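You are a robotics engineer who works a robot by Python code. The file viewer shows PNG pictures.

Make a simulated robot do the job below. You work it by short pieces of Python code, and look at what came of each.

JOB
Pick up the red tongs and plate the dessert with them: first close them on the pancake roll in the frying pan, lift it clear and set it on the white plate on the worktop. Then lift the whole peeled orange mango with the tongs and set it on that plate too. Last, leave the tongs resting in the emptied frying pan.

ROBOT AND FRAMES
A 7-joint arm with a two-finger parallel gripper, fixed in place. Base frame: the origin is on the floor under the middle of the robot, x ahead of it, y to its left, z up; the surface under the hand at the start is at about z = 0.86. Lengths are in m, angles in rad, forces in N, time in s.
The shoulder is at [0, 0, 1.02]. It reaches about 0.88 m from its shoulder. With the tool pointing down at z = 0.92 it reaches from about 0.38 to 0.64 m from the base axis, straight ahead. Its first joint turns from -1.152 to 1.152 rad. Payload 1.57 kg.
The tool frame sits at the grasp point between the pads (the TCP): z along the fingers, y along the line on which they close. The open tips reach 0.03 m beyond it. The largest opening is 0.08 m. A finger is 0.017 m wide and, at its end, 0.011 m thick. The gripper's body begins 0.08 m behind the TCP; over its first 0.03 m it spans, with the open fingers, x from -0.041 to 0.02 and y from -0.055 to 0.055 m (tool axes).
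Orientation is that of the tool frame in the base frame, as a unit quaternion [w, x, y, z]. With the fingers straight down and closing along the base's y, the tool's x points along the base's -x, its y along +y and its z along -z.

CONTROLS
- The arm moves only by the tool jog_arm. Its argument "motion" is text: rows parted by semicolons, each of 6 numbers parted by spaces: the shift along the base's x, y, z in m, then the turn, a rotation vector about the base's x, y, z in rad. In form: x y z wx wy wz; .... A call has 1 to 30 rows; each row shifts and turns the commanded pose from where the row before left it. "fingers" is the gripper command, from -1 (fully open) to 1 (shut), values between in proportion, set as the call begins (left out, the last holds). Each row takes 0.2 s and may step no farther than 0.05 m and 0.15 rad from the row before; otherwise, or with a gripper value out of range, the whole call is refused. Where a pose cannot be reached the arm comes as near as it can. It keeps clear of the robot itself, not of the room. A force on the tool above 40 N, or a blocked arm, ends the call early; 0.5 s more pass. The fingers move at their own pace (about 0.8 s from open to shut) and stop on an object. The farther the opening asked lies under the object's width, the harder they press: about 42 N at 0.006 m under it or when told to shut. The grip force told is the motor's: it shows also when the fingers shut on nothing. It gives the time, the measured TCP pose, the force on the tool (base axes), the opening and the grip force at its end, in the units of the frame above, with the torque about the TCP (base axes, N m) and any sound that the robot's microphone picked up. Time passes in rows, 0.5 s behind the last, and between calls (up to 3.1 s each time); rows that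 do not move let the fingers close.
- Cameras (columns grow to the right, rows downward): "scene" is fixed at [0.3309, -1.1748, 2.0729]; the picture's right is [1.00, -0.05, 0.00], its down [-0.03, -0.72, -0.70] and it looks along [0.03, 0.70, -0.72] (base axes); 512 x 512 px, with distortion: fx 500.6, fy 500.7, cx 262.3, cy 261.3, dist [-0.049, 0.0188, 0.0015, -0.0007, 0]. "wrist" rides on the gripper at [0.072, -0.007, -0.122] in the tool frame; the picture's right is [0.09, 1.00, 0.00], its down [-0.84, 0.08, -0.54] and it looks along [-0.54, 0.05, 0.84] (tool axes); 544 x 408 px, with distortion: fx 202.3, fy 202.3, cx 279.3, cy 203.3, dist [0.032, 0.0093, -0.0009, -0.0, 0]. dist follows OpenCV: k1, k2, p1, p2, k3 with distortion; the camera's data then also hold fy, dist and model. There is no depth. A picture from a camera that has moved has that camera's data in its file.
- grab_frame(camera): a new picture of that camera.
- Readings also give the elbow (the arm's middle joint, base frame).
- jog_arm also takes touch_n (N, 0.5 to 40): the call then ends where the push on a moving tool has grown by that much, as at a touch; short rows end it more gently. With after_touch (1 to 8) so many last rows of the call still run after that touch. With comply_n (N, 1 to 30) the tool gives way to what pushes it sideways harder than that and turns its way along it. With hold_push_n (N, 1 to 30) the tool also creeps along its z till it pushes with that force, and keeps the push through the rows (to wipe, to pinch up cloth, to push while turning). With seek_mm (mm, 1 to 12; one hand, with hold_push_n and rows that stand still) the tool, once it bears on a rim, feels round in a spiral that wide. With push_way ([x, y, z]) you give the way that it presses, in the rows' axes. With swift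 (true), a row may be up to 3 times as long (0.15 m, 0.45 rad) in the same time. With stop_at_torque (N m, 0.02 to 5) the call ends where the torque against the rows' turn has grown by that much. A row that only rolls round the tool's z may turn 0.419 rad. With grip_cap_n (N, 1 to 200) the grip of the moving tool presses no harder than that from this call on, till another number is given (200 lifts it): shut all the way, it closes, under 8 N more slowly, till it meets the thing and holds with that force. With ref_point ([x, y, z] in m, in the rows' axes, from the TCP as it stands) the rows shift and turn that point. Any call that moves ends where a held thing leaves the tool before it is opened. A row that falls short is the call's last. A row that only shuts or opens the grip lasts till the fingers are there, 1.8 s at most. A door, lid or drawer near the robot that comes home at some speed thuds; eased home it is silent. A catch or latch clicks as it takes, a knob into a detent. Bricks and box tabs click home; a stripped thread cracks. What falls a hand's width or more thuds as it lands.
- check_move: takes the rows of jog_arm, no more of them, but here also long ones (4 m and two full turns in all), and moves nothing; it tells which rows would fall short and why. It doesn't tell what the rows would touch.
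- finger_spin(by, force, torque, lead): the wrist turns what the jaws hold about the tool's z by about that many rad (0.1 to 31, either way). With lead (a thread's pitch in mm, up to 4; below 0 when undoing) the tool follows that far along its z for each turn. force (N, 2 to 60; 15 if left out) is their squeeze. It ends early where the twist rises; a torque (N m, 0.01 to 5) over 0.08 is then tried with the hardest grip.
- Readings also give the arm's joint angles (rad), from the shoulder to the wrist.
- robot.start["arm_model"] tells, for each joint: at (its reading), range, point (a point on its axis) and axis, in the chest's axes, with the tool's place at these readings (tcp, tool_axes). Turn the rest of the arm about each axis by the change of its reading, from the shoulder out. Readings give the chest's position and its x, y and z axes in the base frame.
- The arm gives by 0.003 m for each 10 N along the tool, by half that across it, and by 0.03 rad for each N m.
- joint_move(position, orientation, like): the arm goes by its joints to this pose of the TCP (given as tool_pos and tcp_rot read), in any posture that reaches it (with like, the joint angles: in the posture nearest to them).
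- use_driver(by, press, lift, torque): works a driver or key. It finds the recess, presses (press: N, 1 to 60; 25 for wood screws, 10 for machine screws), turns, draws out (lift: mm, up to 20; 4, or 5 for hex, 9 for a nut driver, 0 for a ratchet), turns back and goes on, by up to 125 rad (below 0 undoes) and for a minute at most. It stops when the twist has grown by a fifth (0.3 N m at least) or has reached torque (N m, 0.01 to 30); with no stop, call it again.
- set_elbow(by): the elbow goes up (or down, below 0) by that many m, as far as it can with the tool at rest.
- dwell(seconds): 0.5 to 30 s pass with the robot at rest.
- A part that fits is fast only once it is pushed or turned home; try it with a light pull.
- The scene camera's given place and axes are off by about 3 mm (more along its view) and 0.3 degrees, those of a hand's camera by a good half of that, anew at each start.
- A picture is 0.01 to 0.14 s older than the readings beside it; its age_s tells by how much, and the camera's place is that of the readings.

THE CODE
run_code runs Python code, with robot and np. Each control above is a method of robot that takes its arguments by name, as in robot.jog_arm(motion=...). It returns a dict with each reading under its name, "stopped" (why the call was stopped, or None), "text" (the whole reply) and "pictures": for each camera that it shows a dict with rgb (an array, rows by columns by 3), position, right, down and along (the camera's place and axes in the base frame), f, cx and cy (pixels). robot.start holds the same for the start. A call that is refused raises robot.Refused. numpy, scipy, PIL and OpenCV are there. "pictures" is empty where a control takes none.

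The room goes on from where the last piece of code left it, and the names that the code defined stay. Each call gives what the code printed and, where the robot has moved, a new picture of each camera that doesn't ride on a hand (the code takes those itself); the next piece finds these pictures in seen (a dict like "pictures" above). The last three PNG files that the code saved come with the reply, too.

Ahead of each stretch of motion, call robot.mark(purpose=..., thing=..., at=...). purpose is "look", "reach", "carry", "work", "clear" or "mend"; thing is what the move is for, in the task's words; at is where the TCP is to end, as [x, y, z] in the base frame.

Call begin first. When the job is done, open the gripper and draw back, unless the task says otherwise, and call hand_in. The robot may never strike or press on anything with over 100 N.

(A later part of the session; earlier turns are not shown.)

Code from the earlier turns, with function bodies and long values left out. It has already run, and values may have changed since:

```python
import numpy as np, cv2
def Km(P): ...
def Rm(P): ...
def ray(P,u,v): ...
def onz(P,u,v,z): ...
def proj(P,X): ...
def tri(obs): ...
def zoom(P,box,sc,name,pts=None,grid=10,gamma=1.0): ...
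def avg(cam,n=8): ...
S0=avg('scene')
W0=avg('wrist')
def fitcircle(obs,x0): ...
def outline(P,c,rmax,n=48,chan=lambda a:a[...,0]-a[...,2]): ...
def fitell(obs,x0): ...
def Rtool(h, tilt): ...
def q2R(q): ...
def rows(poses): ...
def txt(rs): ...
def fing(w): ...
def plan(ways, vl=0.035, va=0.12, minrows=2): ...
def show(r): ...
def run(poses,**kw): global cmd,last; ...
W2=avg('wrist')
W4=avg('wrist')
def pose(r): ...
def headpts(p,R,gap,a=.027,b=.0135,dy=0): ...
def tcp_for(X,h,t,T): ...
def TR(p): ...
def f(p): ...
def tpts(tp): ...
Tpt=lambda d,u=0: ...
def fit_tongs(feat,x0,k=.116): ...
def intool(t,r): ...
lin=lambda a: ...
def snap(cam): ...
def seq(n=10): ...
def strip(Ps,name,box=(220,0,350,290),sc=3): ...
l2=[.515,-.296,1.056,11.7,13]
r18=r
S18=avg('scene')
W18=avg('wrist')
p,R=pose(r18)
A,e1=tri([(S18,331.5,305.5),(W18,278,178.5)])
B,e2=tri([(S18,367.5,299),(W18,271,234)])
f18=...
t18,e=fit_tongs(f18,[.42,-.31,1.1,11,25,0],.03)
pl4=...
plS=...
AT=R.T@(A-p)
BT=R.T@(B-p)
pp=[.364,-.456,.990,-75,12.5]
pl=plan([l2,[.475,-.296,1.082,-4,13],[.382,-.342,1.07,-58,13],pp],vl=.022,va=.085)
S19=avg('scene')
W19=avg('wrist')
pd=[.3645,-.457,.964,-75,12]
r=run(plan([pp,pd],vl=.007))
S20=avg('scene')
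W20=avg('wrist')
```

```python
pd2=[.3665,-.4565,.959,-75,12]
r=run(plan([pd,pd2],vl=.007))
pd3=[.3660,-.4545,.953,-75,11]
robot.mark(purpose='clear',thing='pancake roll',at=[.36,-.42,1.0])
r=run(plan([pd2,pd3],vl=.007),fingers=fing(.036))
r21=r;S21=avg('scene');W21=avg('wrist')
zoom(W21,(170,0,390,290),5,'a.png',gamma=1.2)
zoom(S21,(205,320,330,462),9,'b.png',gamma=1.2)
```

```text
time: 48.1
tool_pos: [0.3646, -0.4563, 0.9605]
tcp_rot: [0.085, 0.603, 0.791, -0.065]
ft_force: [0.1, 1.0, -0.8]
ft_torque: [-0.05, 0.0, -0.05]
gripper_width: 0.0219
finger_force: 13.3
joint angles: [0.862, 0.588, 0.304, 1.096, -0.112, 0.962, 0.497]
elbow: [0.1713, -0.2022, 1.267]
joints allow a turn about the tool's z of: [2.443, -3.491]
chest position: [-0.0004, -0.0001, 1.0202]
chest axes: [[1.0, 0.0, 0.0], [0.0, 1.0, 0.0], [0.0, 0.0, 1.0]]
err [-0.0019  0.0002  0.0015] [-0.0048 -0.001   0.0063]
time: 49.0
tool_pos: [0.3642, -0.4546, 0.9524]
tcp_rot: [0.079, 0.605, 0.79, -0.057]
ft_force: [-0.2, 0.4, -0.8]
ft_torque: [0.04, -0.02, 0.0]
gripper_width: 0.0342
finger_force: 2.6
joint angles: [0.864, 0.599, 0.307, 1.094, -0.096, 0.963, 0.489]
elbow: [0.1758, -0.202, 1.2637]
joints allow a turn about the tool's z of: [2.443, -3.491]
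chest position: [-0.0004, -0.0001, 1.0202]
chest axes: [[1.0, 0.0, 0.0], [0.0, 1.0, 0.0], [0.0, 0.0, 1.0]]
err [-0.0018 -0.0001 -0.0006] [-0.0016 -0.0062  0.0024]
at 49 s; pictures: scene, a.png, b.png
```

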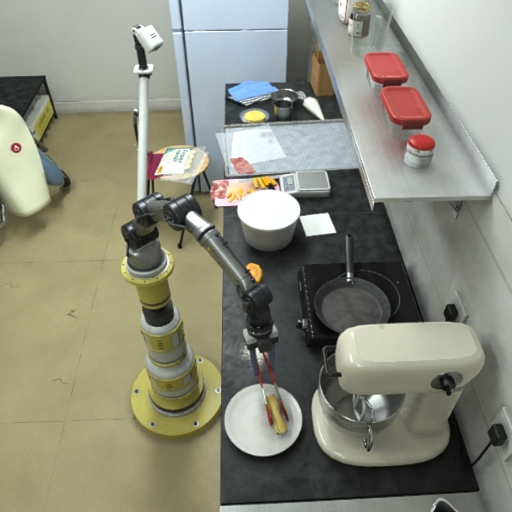

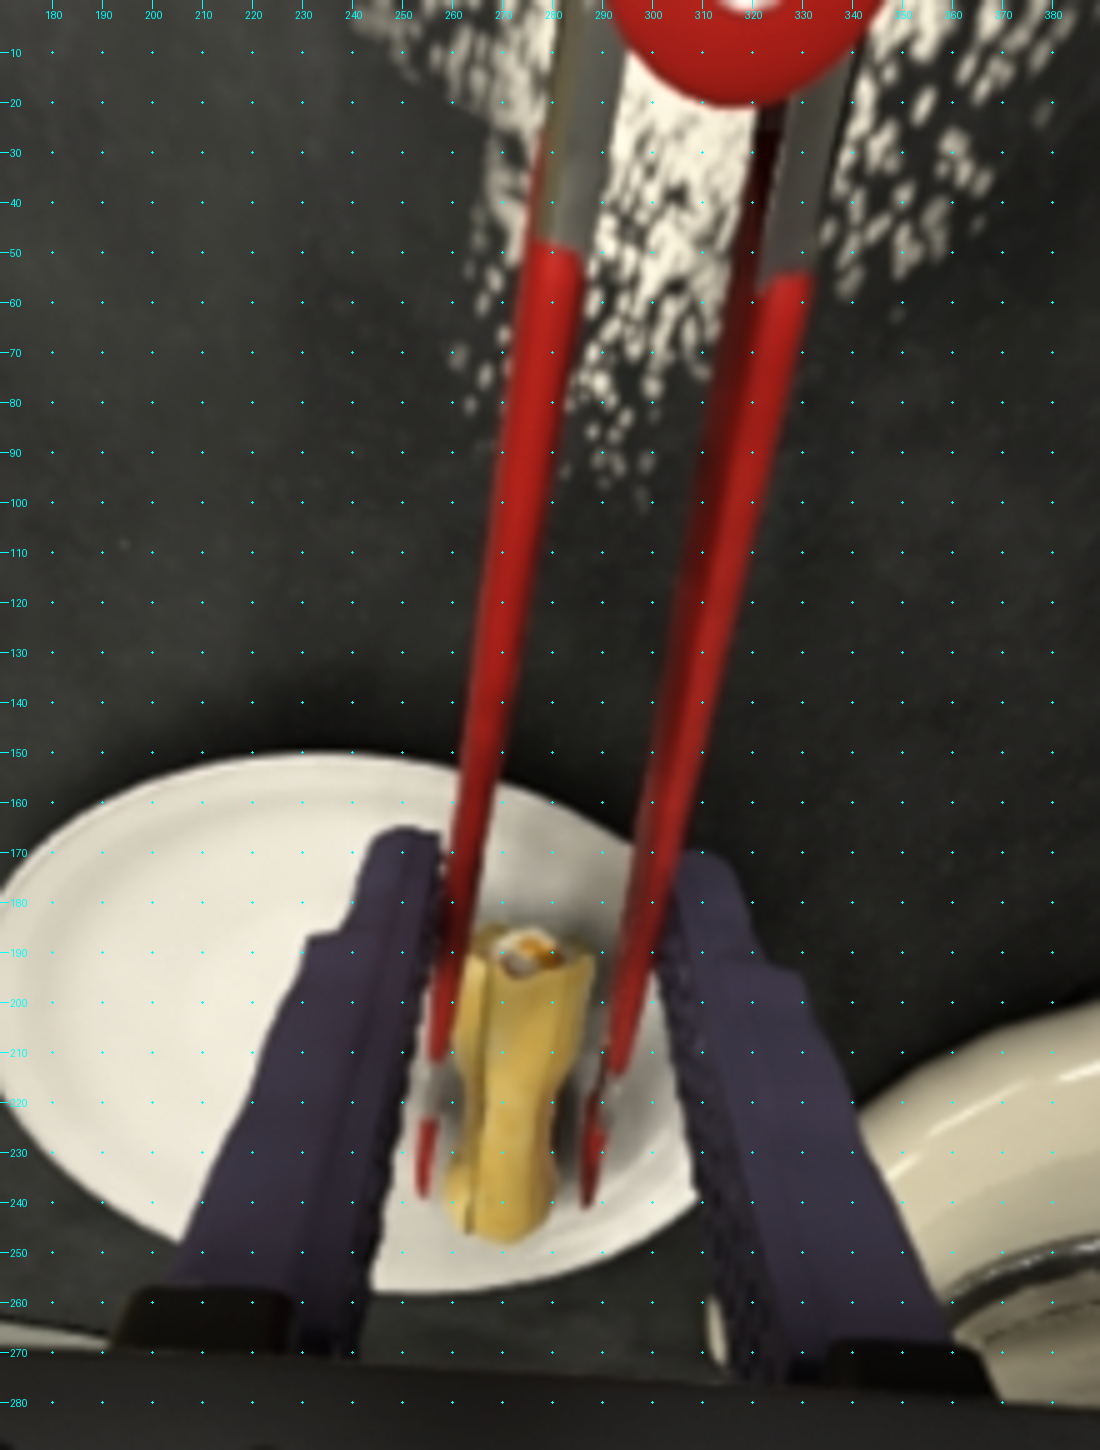

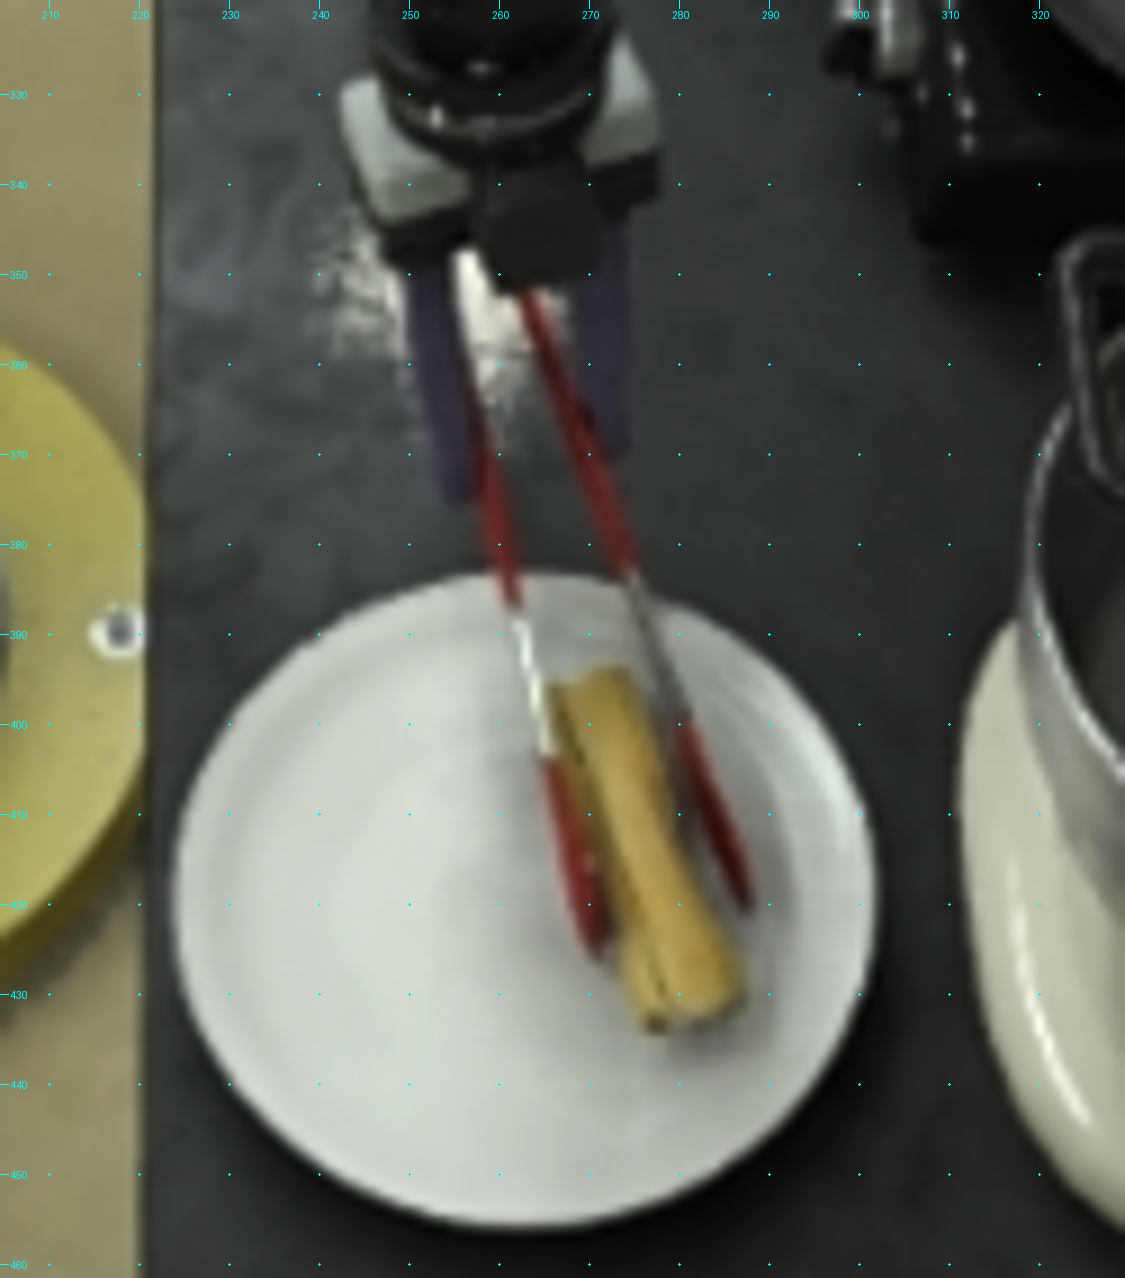

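```python
u1=[.360,-.435,1.0,-75,22]
r=run(plan([pd3,u1],vl=.025))
Wa=snap('wrist')
m0=[.351,-.268,.985,90,6]
robot.mark(purpose='reach',thing='mango',at=[.351,-.186,.945])
if r and not r['stopped']:
    r=run(plan([u1,[.335,-.37,1.045,-25,20],[.335,-.305,1.04,40,17],m0],vl=.03,va=.125),fingers=fing(.018))
r22=r;S22=avg('scene');W22=avg('wrist')
zoom(W22,(170,0,390,290),5,'a.png',gamma=1.0)
zoom(S22,(205,240,330,462),6,'b.png',gamma=1.0)
zoom(Wa,(170,0,390,290),3,'c.png',gamma=1.0)
```

```text
time: 50.3
tool_pos: [0.3599, -0.435, 0.9985]
tcp_rot: [0.152, 0.596, 0.78, -0.116]
ft_force: [-0.2, 0.5, -0.8]
ft_torque: [0.05, 0.01, -0.02]
gripper_width: 0.0343
finger_force: 2.3
joint angles: [0.81, 0.38, 0.375, 1.272, -0.255, 0.787, 0.648]
elbow: [0.1492, -0.1543, 1.306]
joints allow a turn about the tool's z of: [2.269, -3.665]
chest position: [-0.0004, -0.0001, 1.0202]
chest axes: [[1.0, 0.0, 0.0], [0.0, 1.0, 0.0], [0.0, 0.0, 1.0]]
err [-0.0001  0.     -0.0015] [-0.0007 -0.0004  0.0041]
time: 55.8
tool_pos: [0.3509, -0.2675, 0.9843]
tcp_rot: [0.037, -0.705, 0.707, 0.039]
ft_force: [-0.1, -1.0, 1.2]
ft_torque: [0.05, -0.08, -0.11]
gripper_width: 0.0196
finger_force: 12.3
joint angles: [0.693, 0.26, 0.438, 1.384, 0.091, 1.131, -2.306]
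elbow: [0.1419, -0.1226, 1.3215]
joints allow a turn about the tool's z of: [5.236, -0.698]
chest position: [-0.0004, -0.0001, 1.0202]
chest axes: [[1.0, 0.0, 0.0], [0.0, 1.0, 0.0], [0.0, 0.0, 1.0]]
err [-0.0001  0.0005 -0.0007] [ 0.0028  0.003  -0.0027]
at 56 s; pictures: scene, a.png, b.png, c.png
```

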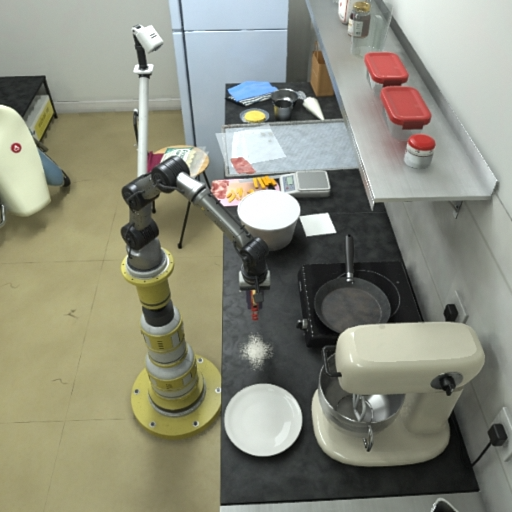

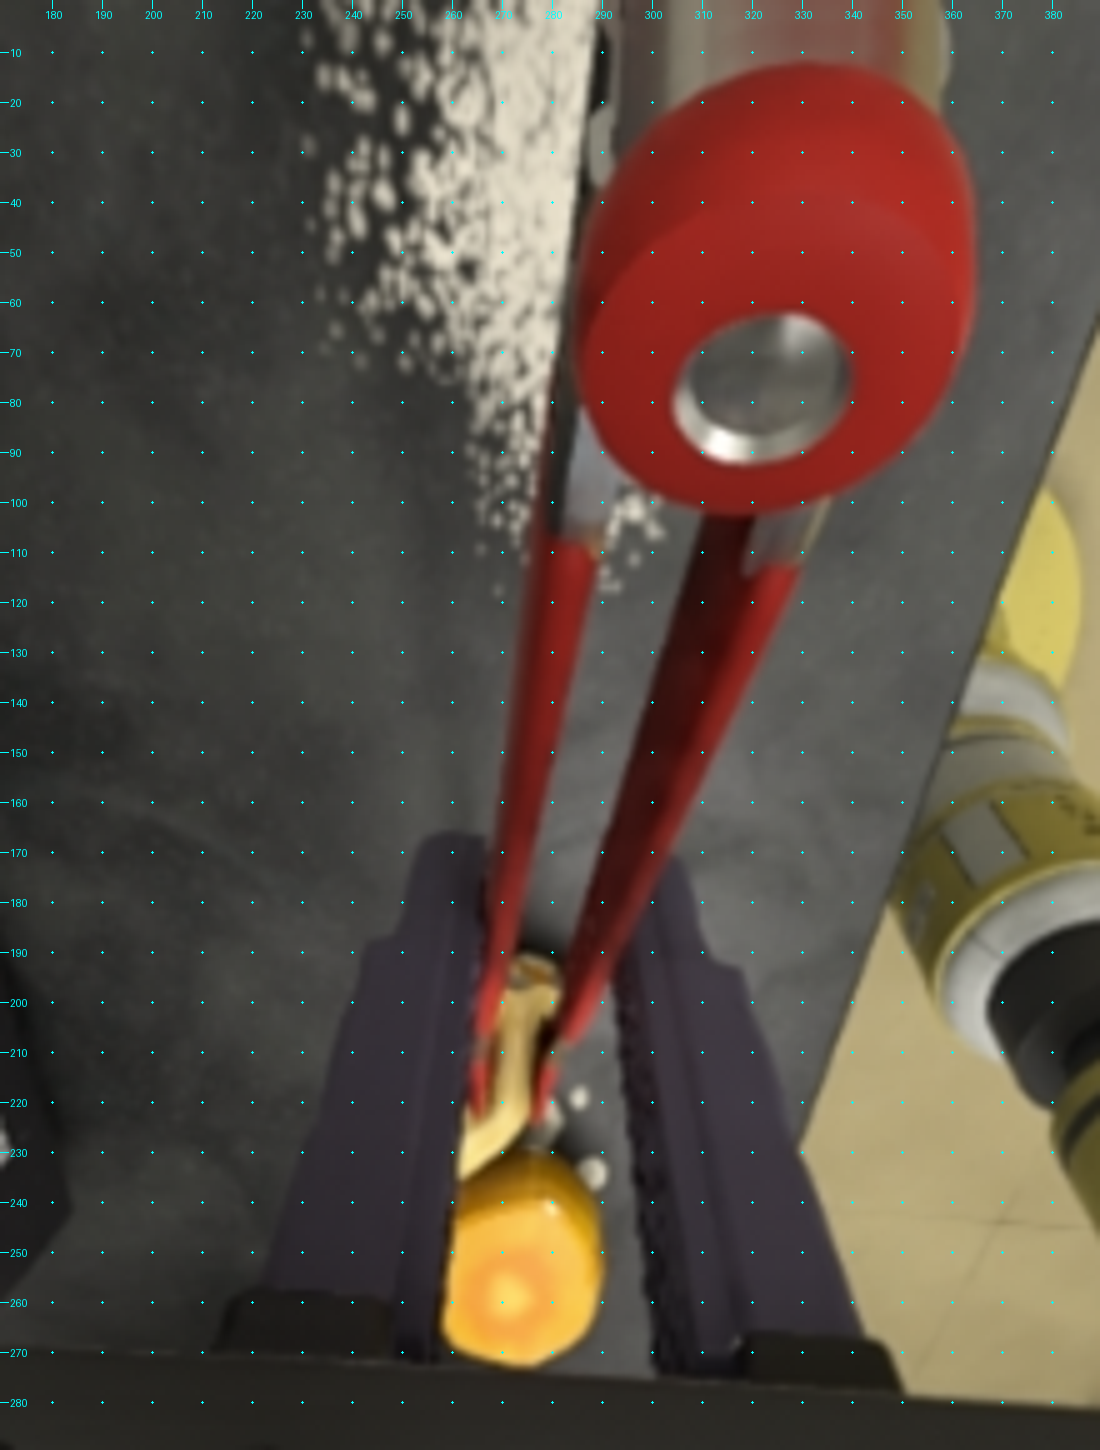

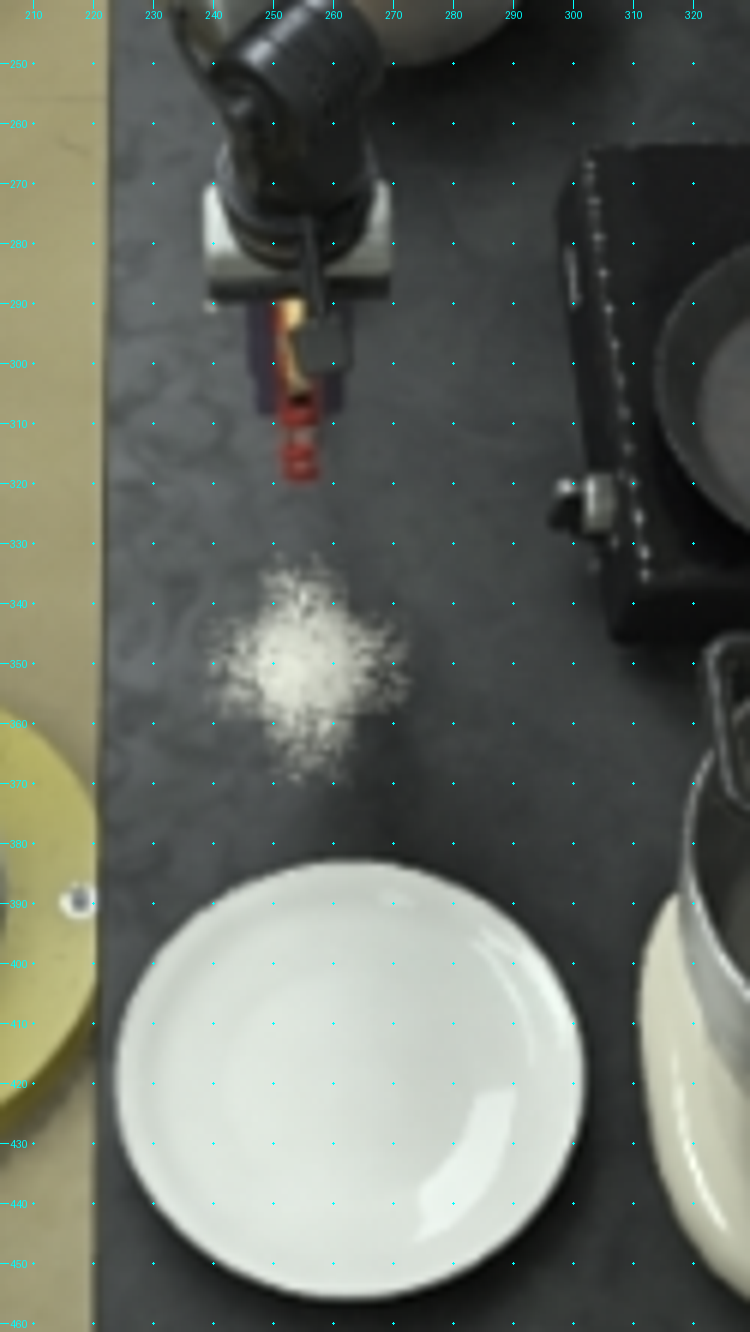

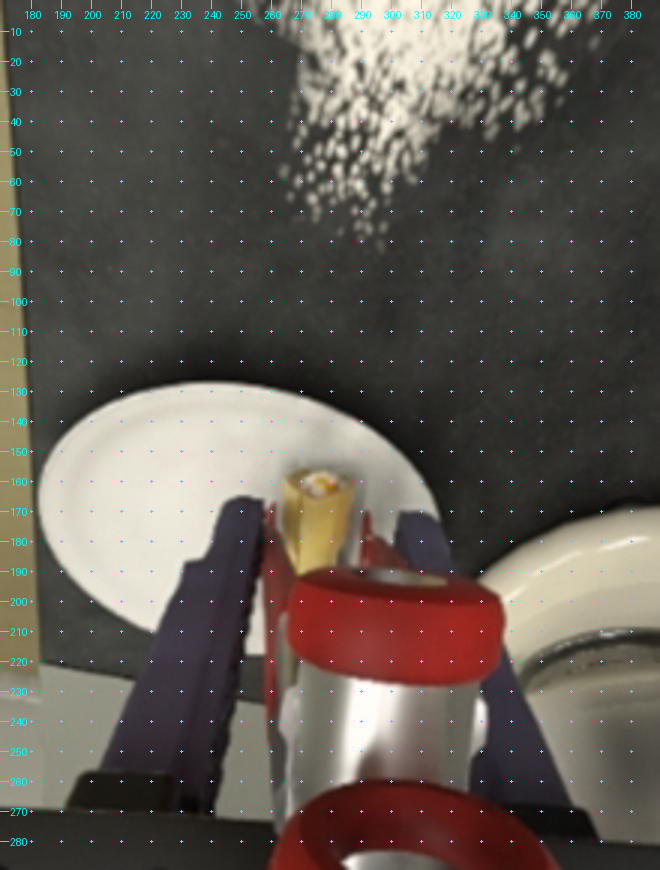

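```python
zoom(W22,(245,175,305,280),12,'a.png',gamma=.8)
zoom(S22,(230,270,280,330),16,'b.png',gamma=.8)
f22=[(W22,(284,108),(.02,-1,.011)),(W22,(325,113),(.02,1,.011)),(W22,(322,77),(0,0,.015)),(W22,(265.3,223),(.254,-1,.0135)),(W22,(277,224),(.254,1,.0135)),(W22,(266.5,207),(.161,-1,.011)),(W22,(283,208),(.161,1,.011)),(S22,(254,308.5),(0,0,.015))]
t22,e=fit_tongs(f22,[.35,-.36,1.03,90,35,0],.02); print(t22,e); intool(t22,r22)
print('corner',t22[:3]+TR(t22)@[.264,0,-.014],'head',t22[:3]+TR(t22)@[.236,0,0])
for z in (.87,.88): print(z,onz(W22,277,193,z),onz(W22,263,230,z))
print(tri([(W22,272,259),(W0,373.3,166.5),(S0,252.6,271.8)]))
for z in (.87,.878): print(z,onz(W22,290,254,z),onz(W22,277,230,z))
zoom(Wa,(240,140,320,210),12,'c.png')
```

```text
[ 0.3467 -0.355   1.0295 88.5119 36.6106 -0.4041  0.0148] [ 0.5  0.9 -0.9  0.7 -0.3 -1.  -0.9 -0.1  0.1 -0.   1.  -0.2 -0.   0.2
 -0.3 -0.1 -0.2]
hingeT [ 0.0822  0.0041 -0.0543] phi 42.77703985542723 d at front edge 0.12353797616683616 z there 0.02953538427144252 tipT [-0.1116 -0.0013  0.1249]
corner [ 0.3521 -0.1515  0.8608] head [ 0.3516 -0.1656  0.8888]
0.87 [ 0.3469 -0.1848  0.87  ] [ 0.3634 -0.1081  0.87  ]
0.88 [ 0.3473 -0.1921  0.88  ] [ 0.3631 -0.1187  0.88  ]
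(array([ 0.3477, -0.0769,  0.8993]), [0.0036, 0.0017, 0.005])
0.87 [ 0.3117 -0.0501  0.87  ] [ 0.3406 -0.1104  0.87  ]
0.878 [ 0.3133 -0.0606  0.878 ] [ 0.3412 -0.1188  0.878 ]
at 56 s; pictures: a.png, b.png, c.png
```

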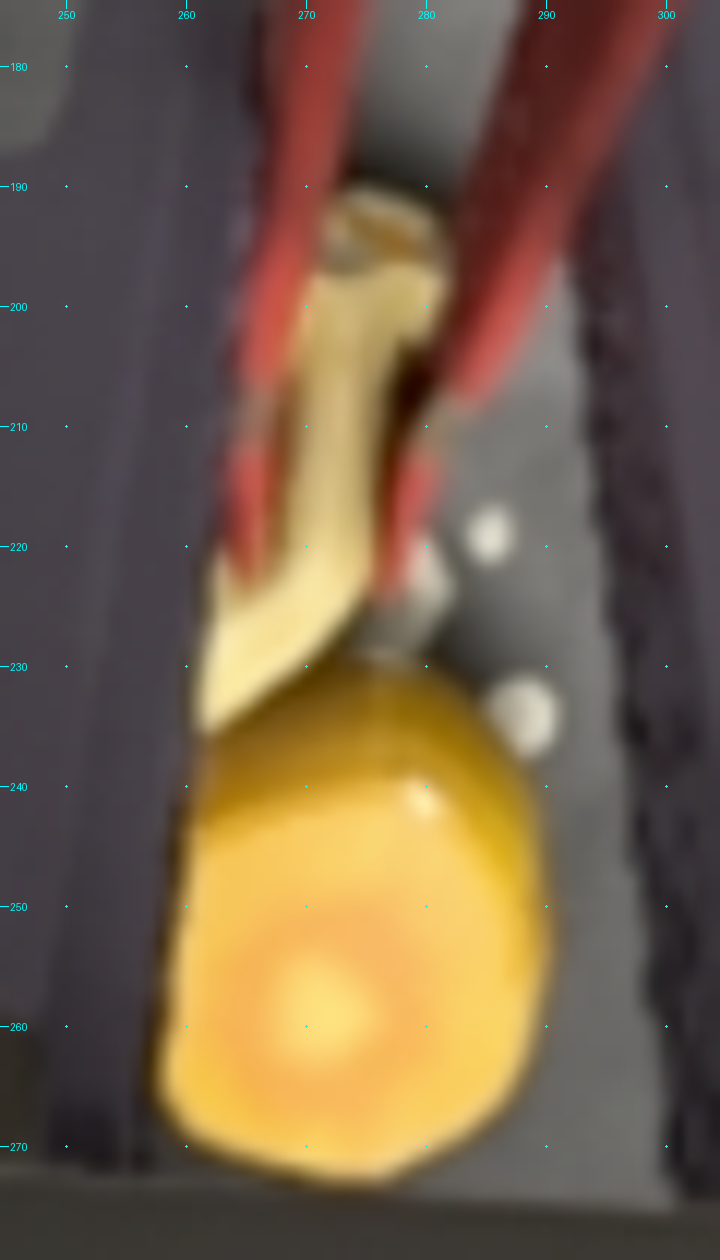

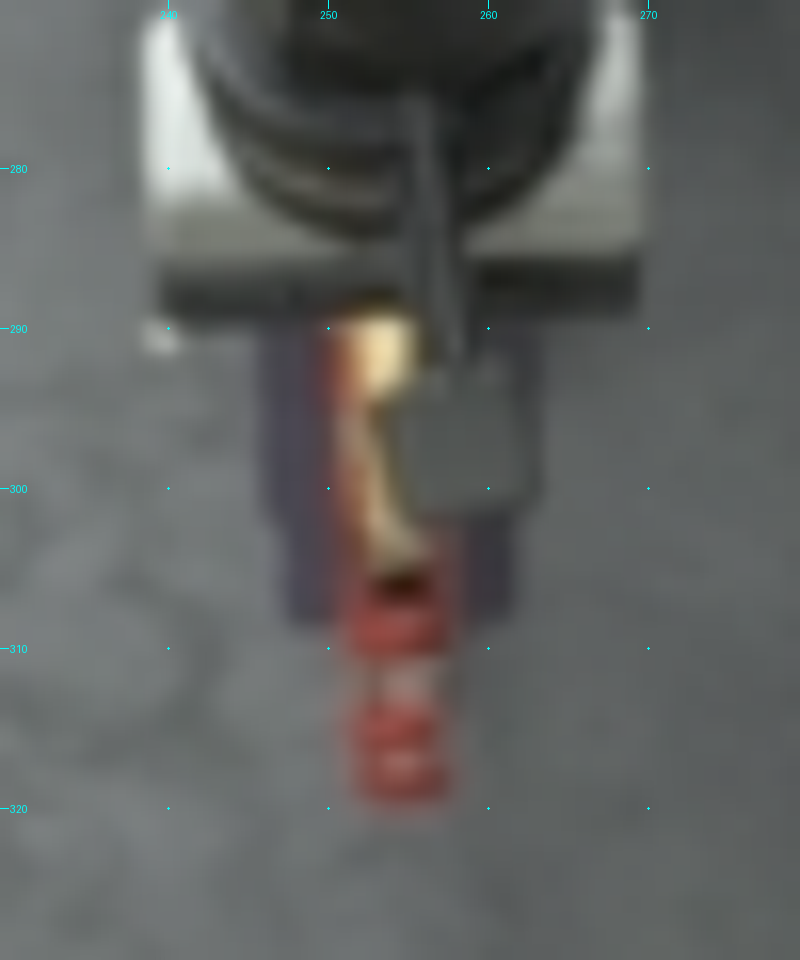

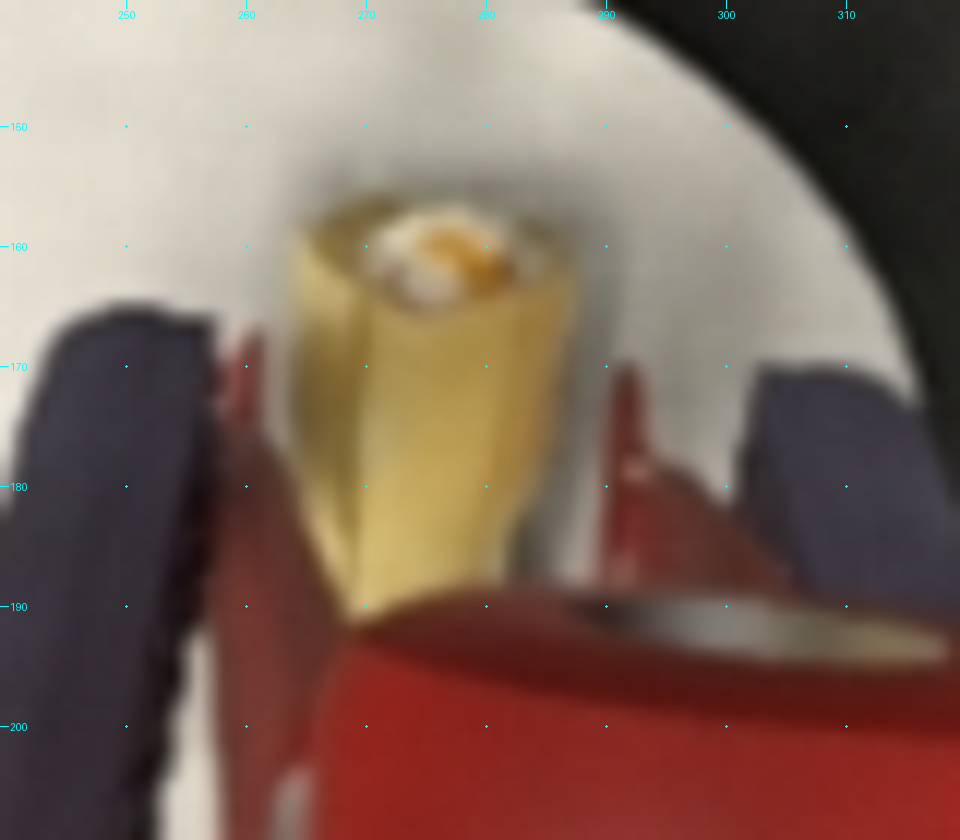

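```python
b1=[.335,-.295,1.07,75,17]
robot.mark(purpose='mend',thing='pancake roll',at=[.362,-.44,.97])
r=run(plan([m0,[.349,-.281,1.025,90,12],b1],vl=.018,va=.08))
Ws=seq(6)
r23=r;S23=avg('scene');W23=avg('wrist')
zoom(W23,(170,0,390,290),5,'a.png',gamma=1.0)
zoom(S23,(205,230,330,360),9,'b.png',gamma=.8)
strip([Ws[0],W23],'c.png')
```

```text
time: 57.8
tool_pos: [0.3337, -0.2946, 1.0703]
tcp_rot: [0.116, -0.602, 0.785, 0.093]
ft_force: [-0.2, 0.4, -0.9]
ft_torque: [-0.08, 0.02, 0.02]
gripper_width: 0.0194
finger_force: 11.8
joint angles: [0.843, 0.332, 0.288, 1.211, 0.248, 1.484, -2.196]
elbow: [0.1287, -0.1437, 1.3302]
joints allow a turn about the tool's z of: [5.061, -0.698]
chest position: [-0.0004, -0.0001, 1.0202]
chest axes: [[1.0, 0.0, 0.0], [0.0, 1.0, 0.0], [0.0, 0.0, 1.0]]
err [-0.0013  0.0004  0.0003] [0.0032 0.0057 0.0004]
at 58 s; pictures: scene, a.png, b.png, c.png
```

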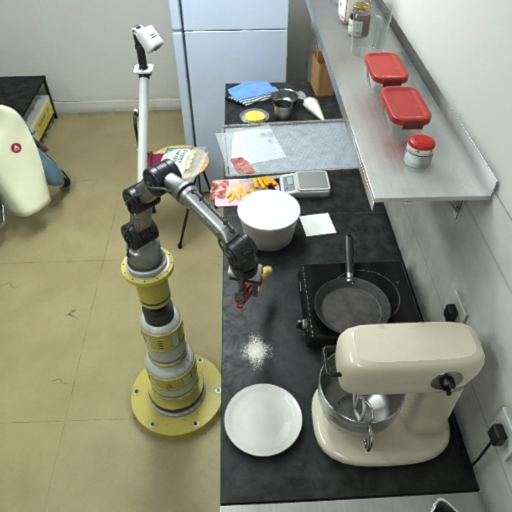

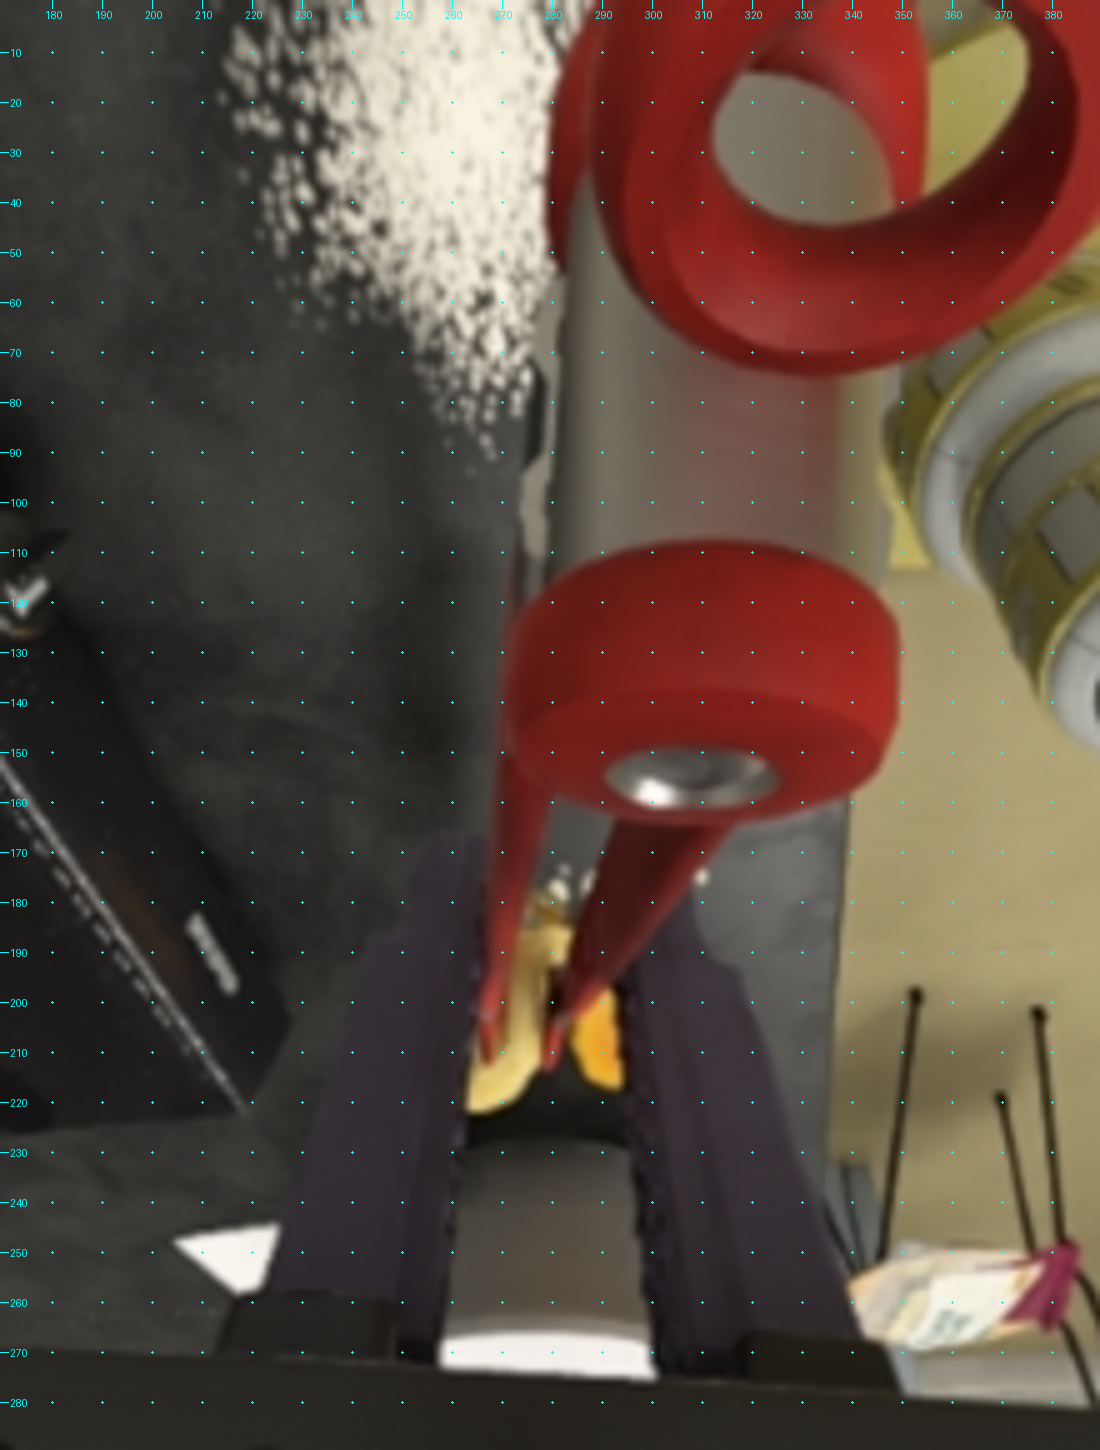

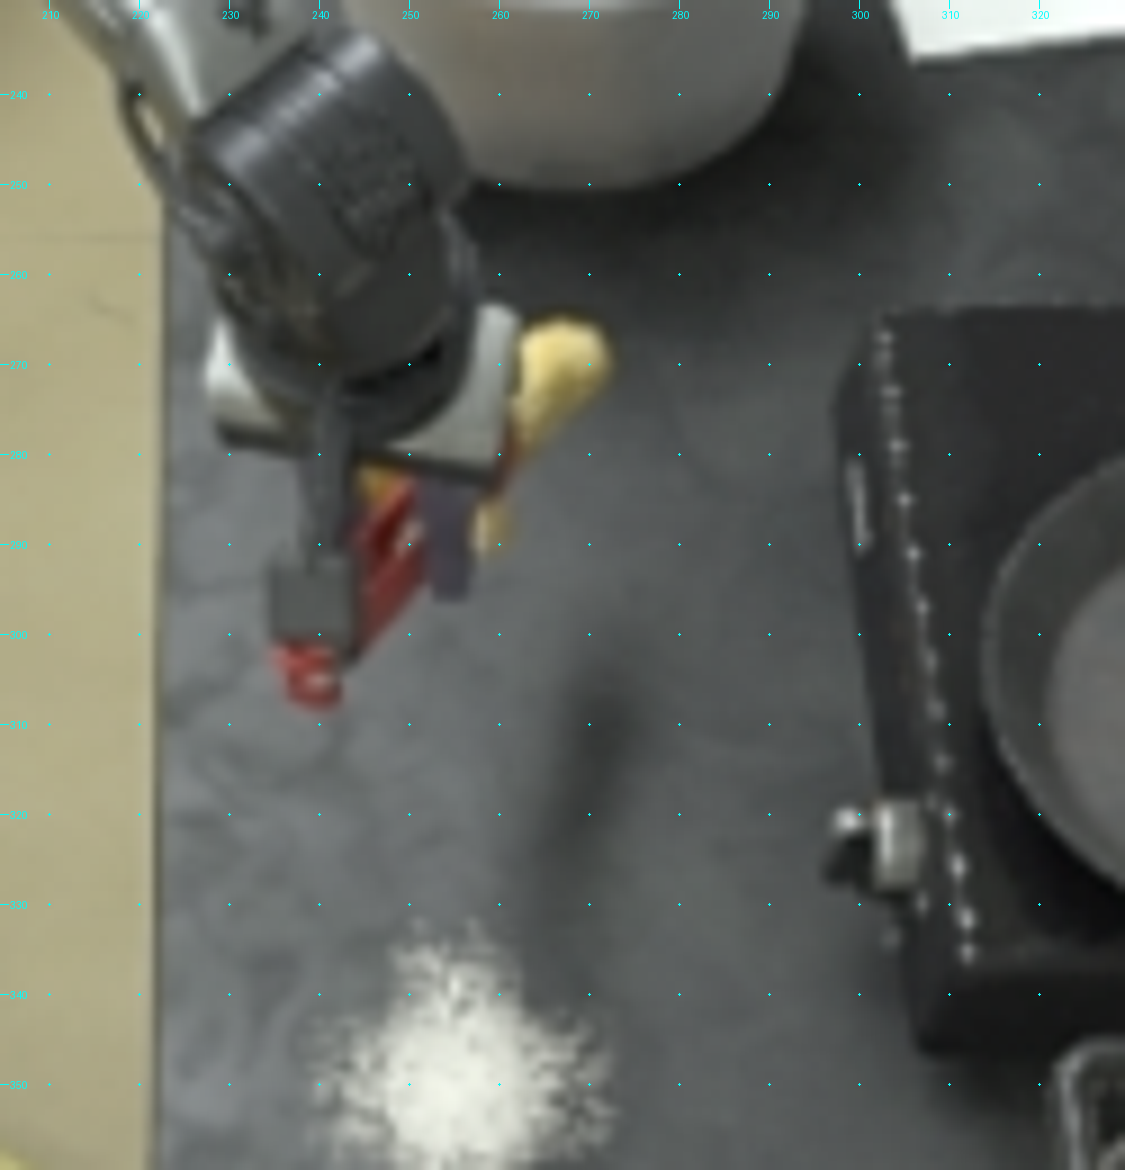

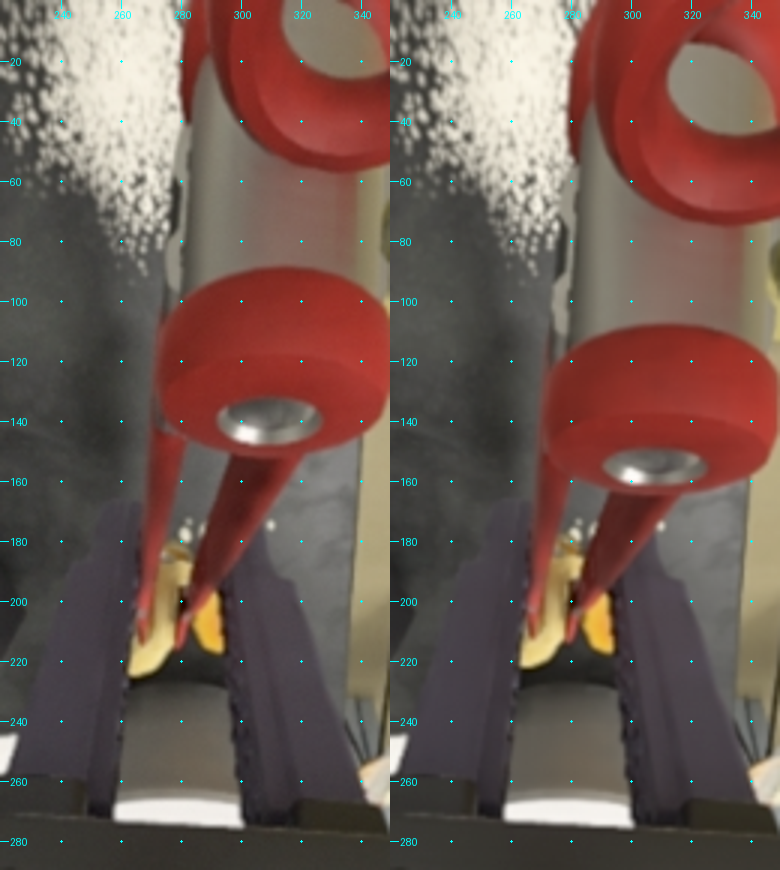

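```python
pp=[.349,-.432,1.008,-68,31]
r=run(plan([b1,[.315,-.315,1.10,25,25],[.315,-.36,1.09,-35,29],pp],vl=.025,va=.11))
r24=r;snap('scene');S24=avg('scene');W24=avg('wrist')
zoom(W24,(170,60,390,340),5,'a.png',gamma=1.0)
zoom(S24,(205,300,330,462),8,'b.png',gamma=1.0)
```

```text
time: 63.7
tool_pos: [0.3473, -0.4303, 1.0072]
tcp_rot: [0.222, 0.538, 0.8, -0.148]
ft_force: [0.2, -0.1, -1.2]
ft_torque: [0.1, 0.04, 0.03]
gripper_width: 0.0194
finger_force: 11.6
joint angles: [0.817, 0.241, 0.445, 1.433, -0.363, 0.543, 0.634]
elbow: [0.1279, -0.1315, 1.3237]
joints allow a turn about the tool's z of: [2.443, -3.665]
chest position: [-0.0004, -0.0001, 1.0202]
chest axes: [[1.0, 0.0, 0.0], [0.0, 1.0, 0.0], [0.0, 0.0, 1.0]]
err [-0.0017  0.0017 -0.0008] [ 0.0018 -0.0015  0.0033]
at 64 s; pictures: scene, a.png, b.png
```

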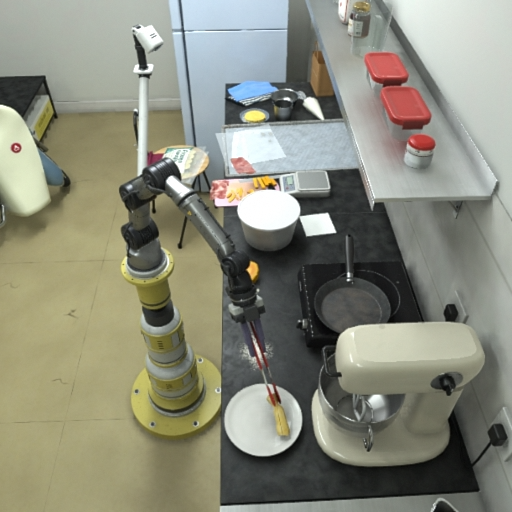

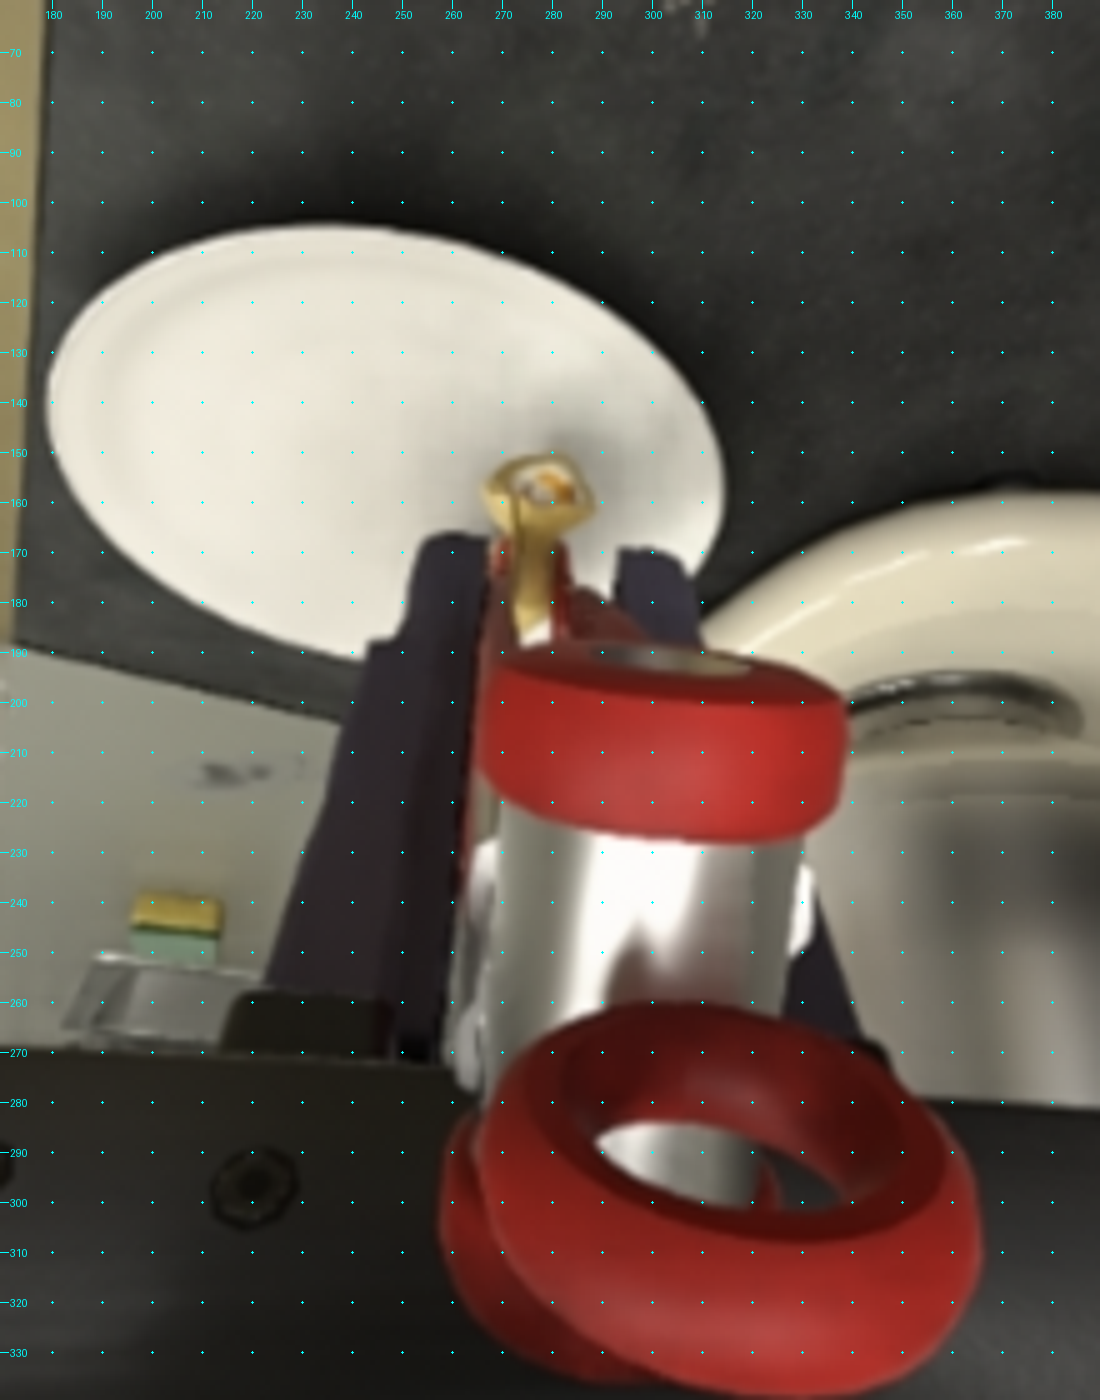

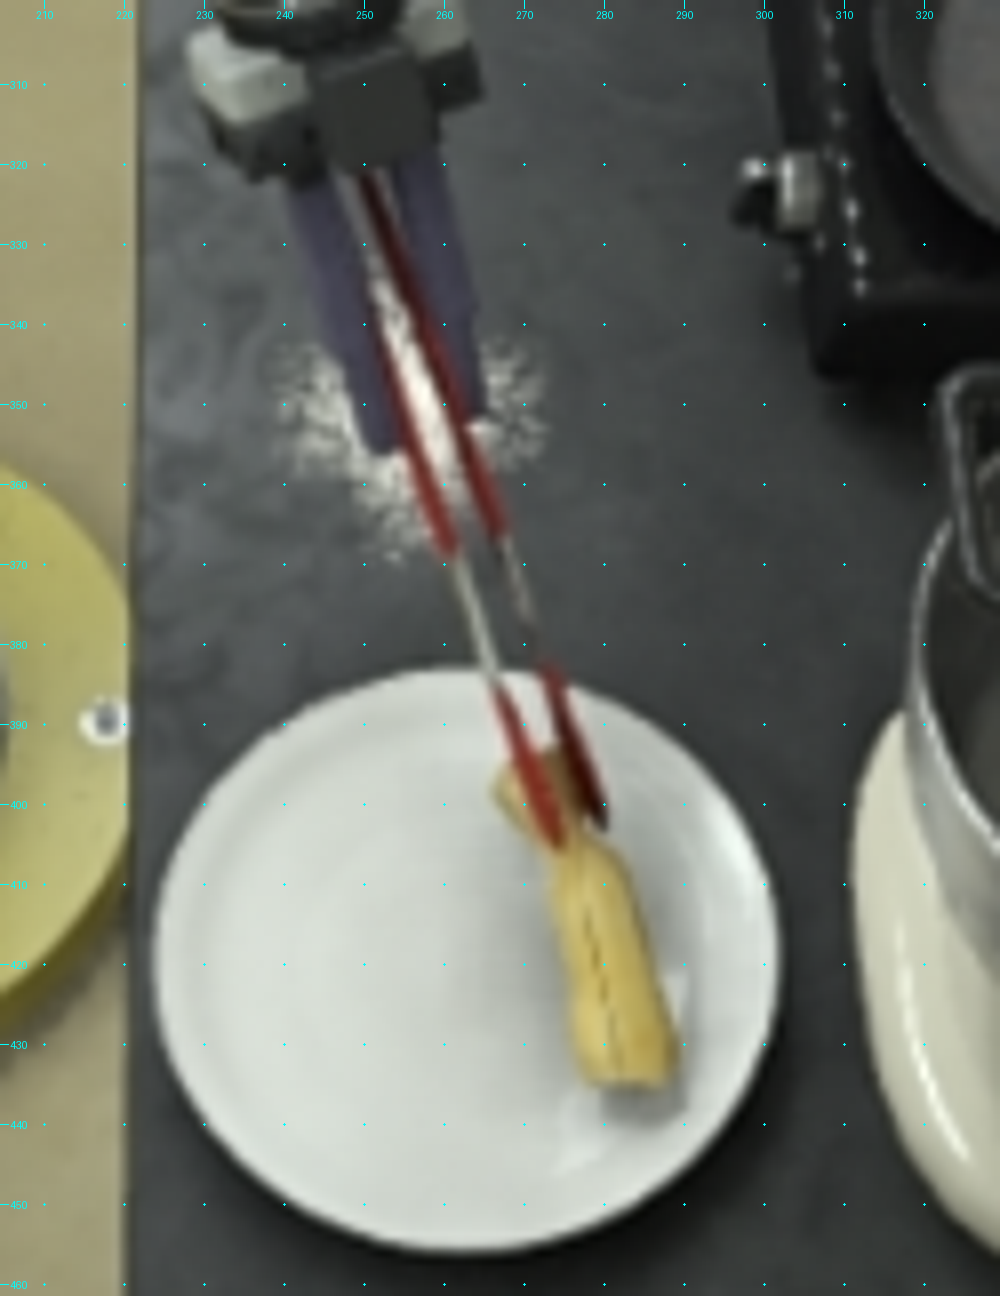

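```python
f24=[(W24,(304,191),(0,0,-.015)),(W24,(269.5,166.5),(.24,-1,-.014)),(W24,(281.5,167.5),(.24,1,-.014)),(S24,(274,405.5),(.264,-1,0)),(S24,(279.7,403),(.264,1,0)),(S24,(261,369),(.161,-1,.008)),(S24,(267.3,367),(.161,1,.008)),(W24,(314,292),(-.015,0,0))]
t24,e=fit_tongs(f24,[.31,-.34,1.07,-68,40,0],.02); print(t24,e); h24,a24=intool(t24,r24)
cn=t24[:3]+TR(t24)@[.264,0,-.014]; print('corner',cn,'head',t24[:3]+TR(t24)@[.236,0,0])
p,R=pose(r24); cornT=R.T@(cn-p); print(cornT)
print('near',tri([(W24,277,158),(S24,271.5,395)]))
for z in (.875,.885,.895): print(onz(S24,283.5,434.5,z))
pd=[.346,-.429,1.008-(cn[2]-.8685),-69,31]; print(pd)
r=run(plan([pp,pd],vl=.008))
r25=r;snap('scene');S25=avg('scene');W25=avg('wrist')
zoom(W25,(170,60,390,340),5,'a.png',gamma=1.0)
zoom(S25,(205,300,330,462),8,'b.png',gamma=1.0)
```

```text
[  0.3197  -0.3595   1.0653 -68.6251  37.8763  -0.6112   0.012 ] [ 0.4  0.1  0.2  0.   0.2  0.  -0.5  0.7 -0.3  0.6  0.2 -0.6 -0.4 -0.6
 -0.4 -0.1 -0.3]
hingeT [ 0.0354  0.0013 -0.0889] phi 68.81694513291036 d at front edge 0.12136274147880502 z there 0.02424866581669842 tipT [-0.06   -0.002   0.1572]
corner [ 0.3923 -0.5456  0.8921] head [ 0.3876 -0.5329  0.9204]
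[-0.047  -0.0021  0.1623]
near (array([ 0.3845, -0.5207,  0.897 ]), [0.0011, 0.0011])
[ 0.4102 -0.6194  0.875 ]
[ 0.4095 -0.6241  0.885 ]
[ 0.4089 -0.6287  0.895 ]
[0.346, -0.429, np.float64(0.9843523522476303), -69, 31]
time: 65.0
tool_pos: [0.3462, -0.4284, 0.9854]
tcp_rot: [0.223, 0.543, 0.795, -0.153]
ft_force: [0.5, -0.2, -0.5]
ft_torque: [-0.01, -0.02, -0.01]
gripper_width: 0.0194
finger_force: 11.2
joint angles: [0.812, 0.237, 0.496, 1.452, -0.442, 0.482, 0.731]
elbow: [0.1269, -0.1367, 1.3183]
joints allow a turn about the tool's z of: [2.269, -3.665]
chest position: [-0.0004, -0.0001, 1.0202]
chest axes: [[1.0, 0.0, 0.0], [0.0, 1.0, 0.0], [0.0, 0.0, 1.0]]
err [0.0002 0.0006 0.001 ] [-0.0066 -0.0014  0.0055]
at 65 s; pictures: scene, a.png, b.png
```

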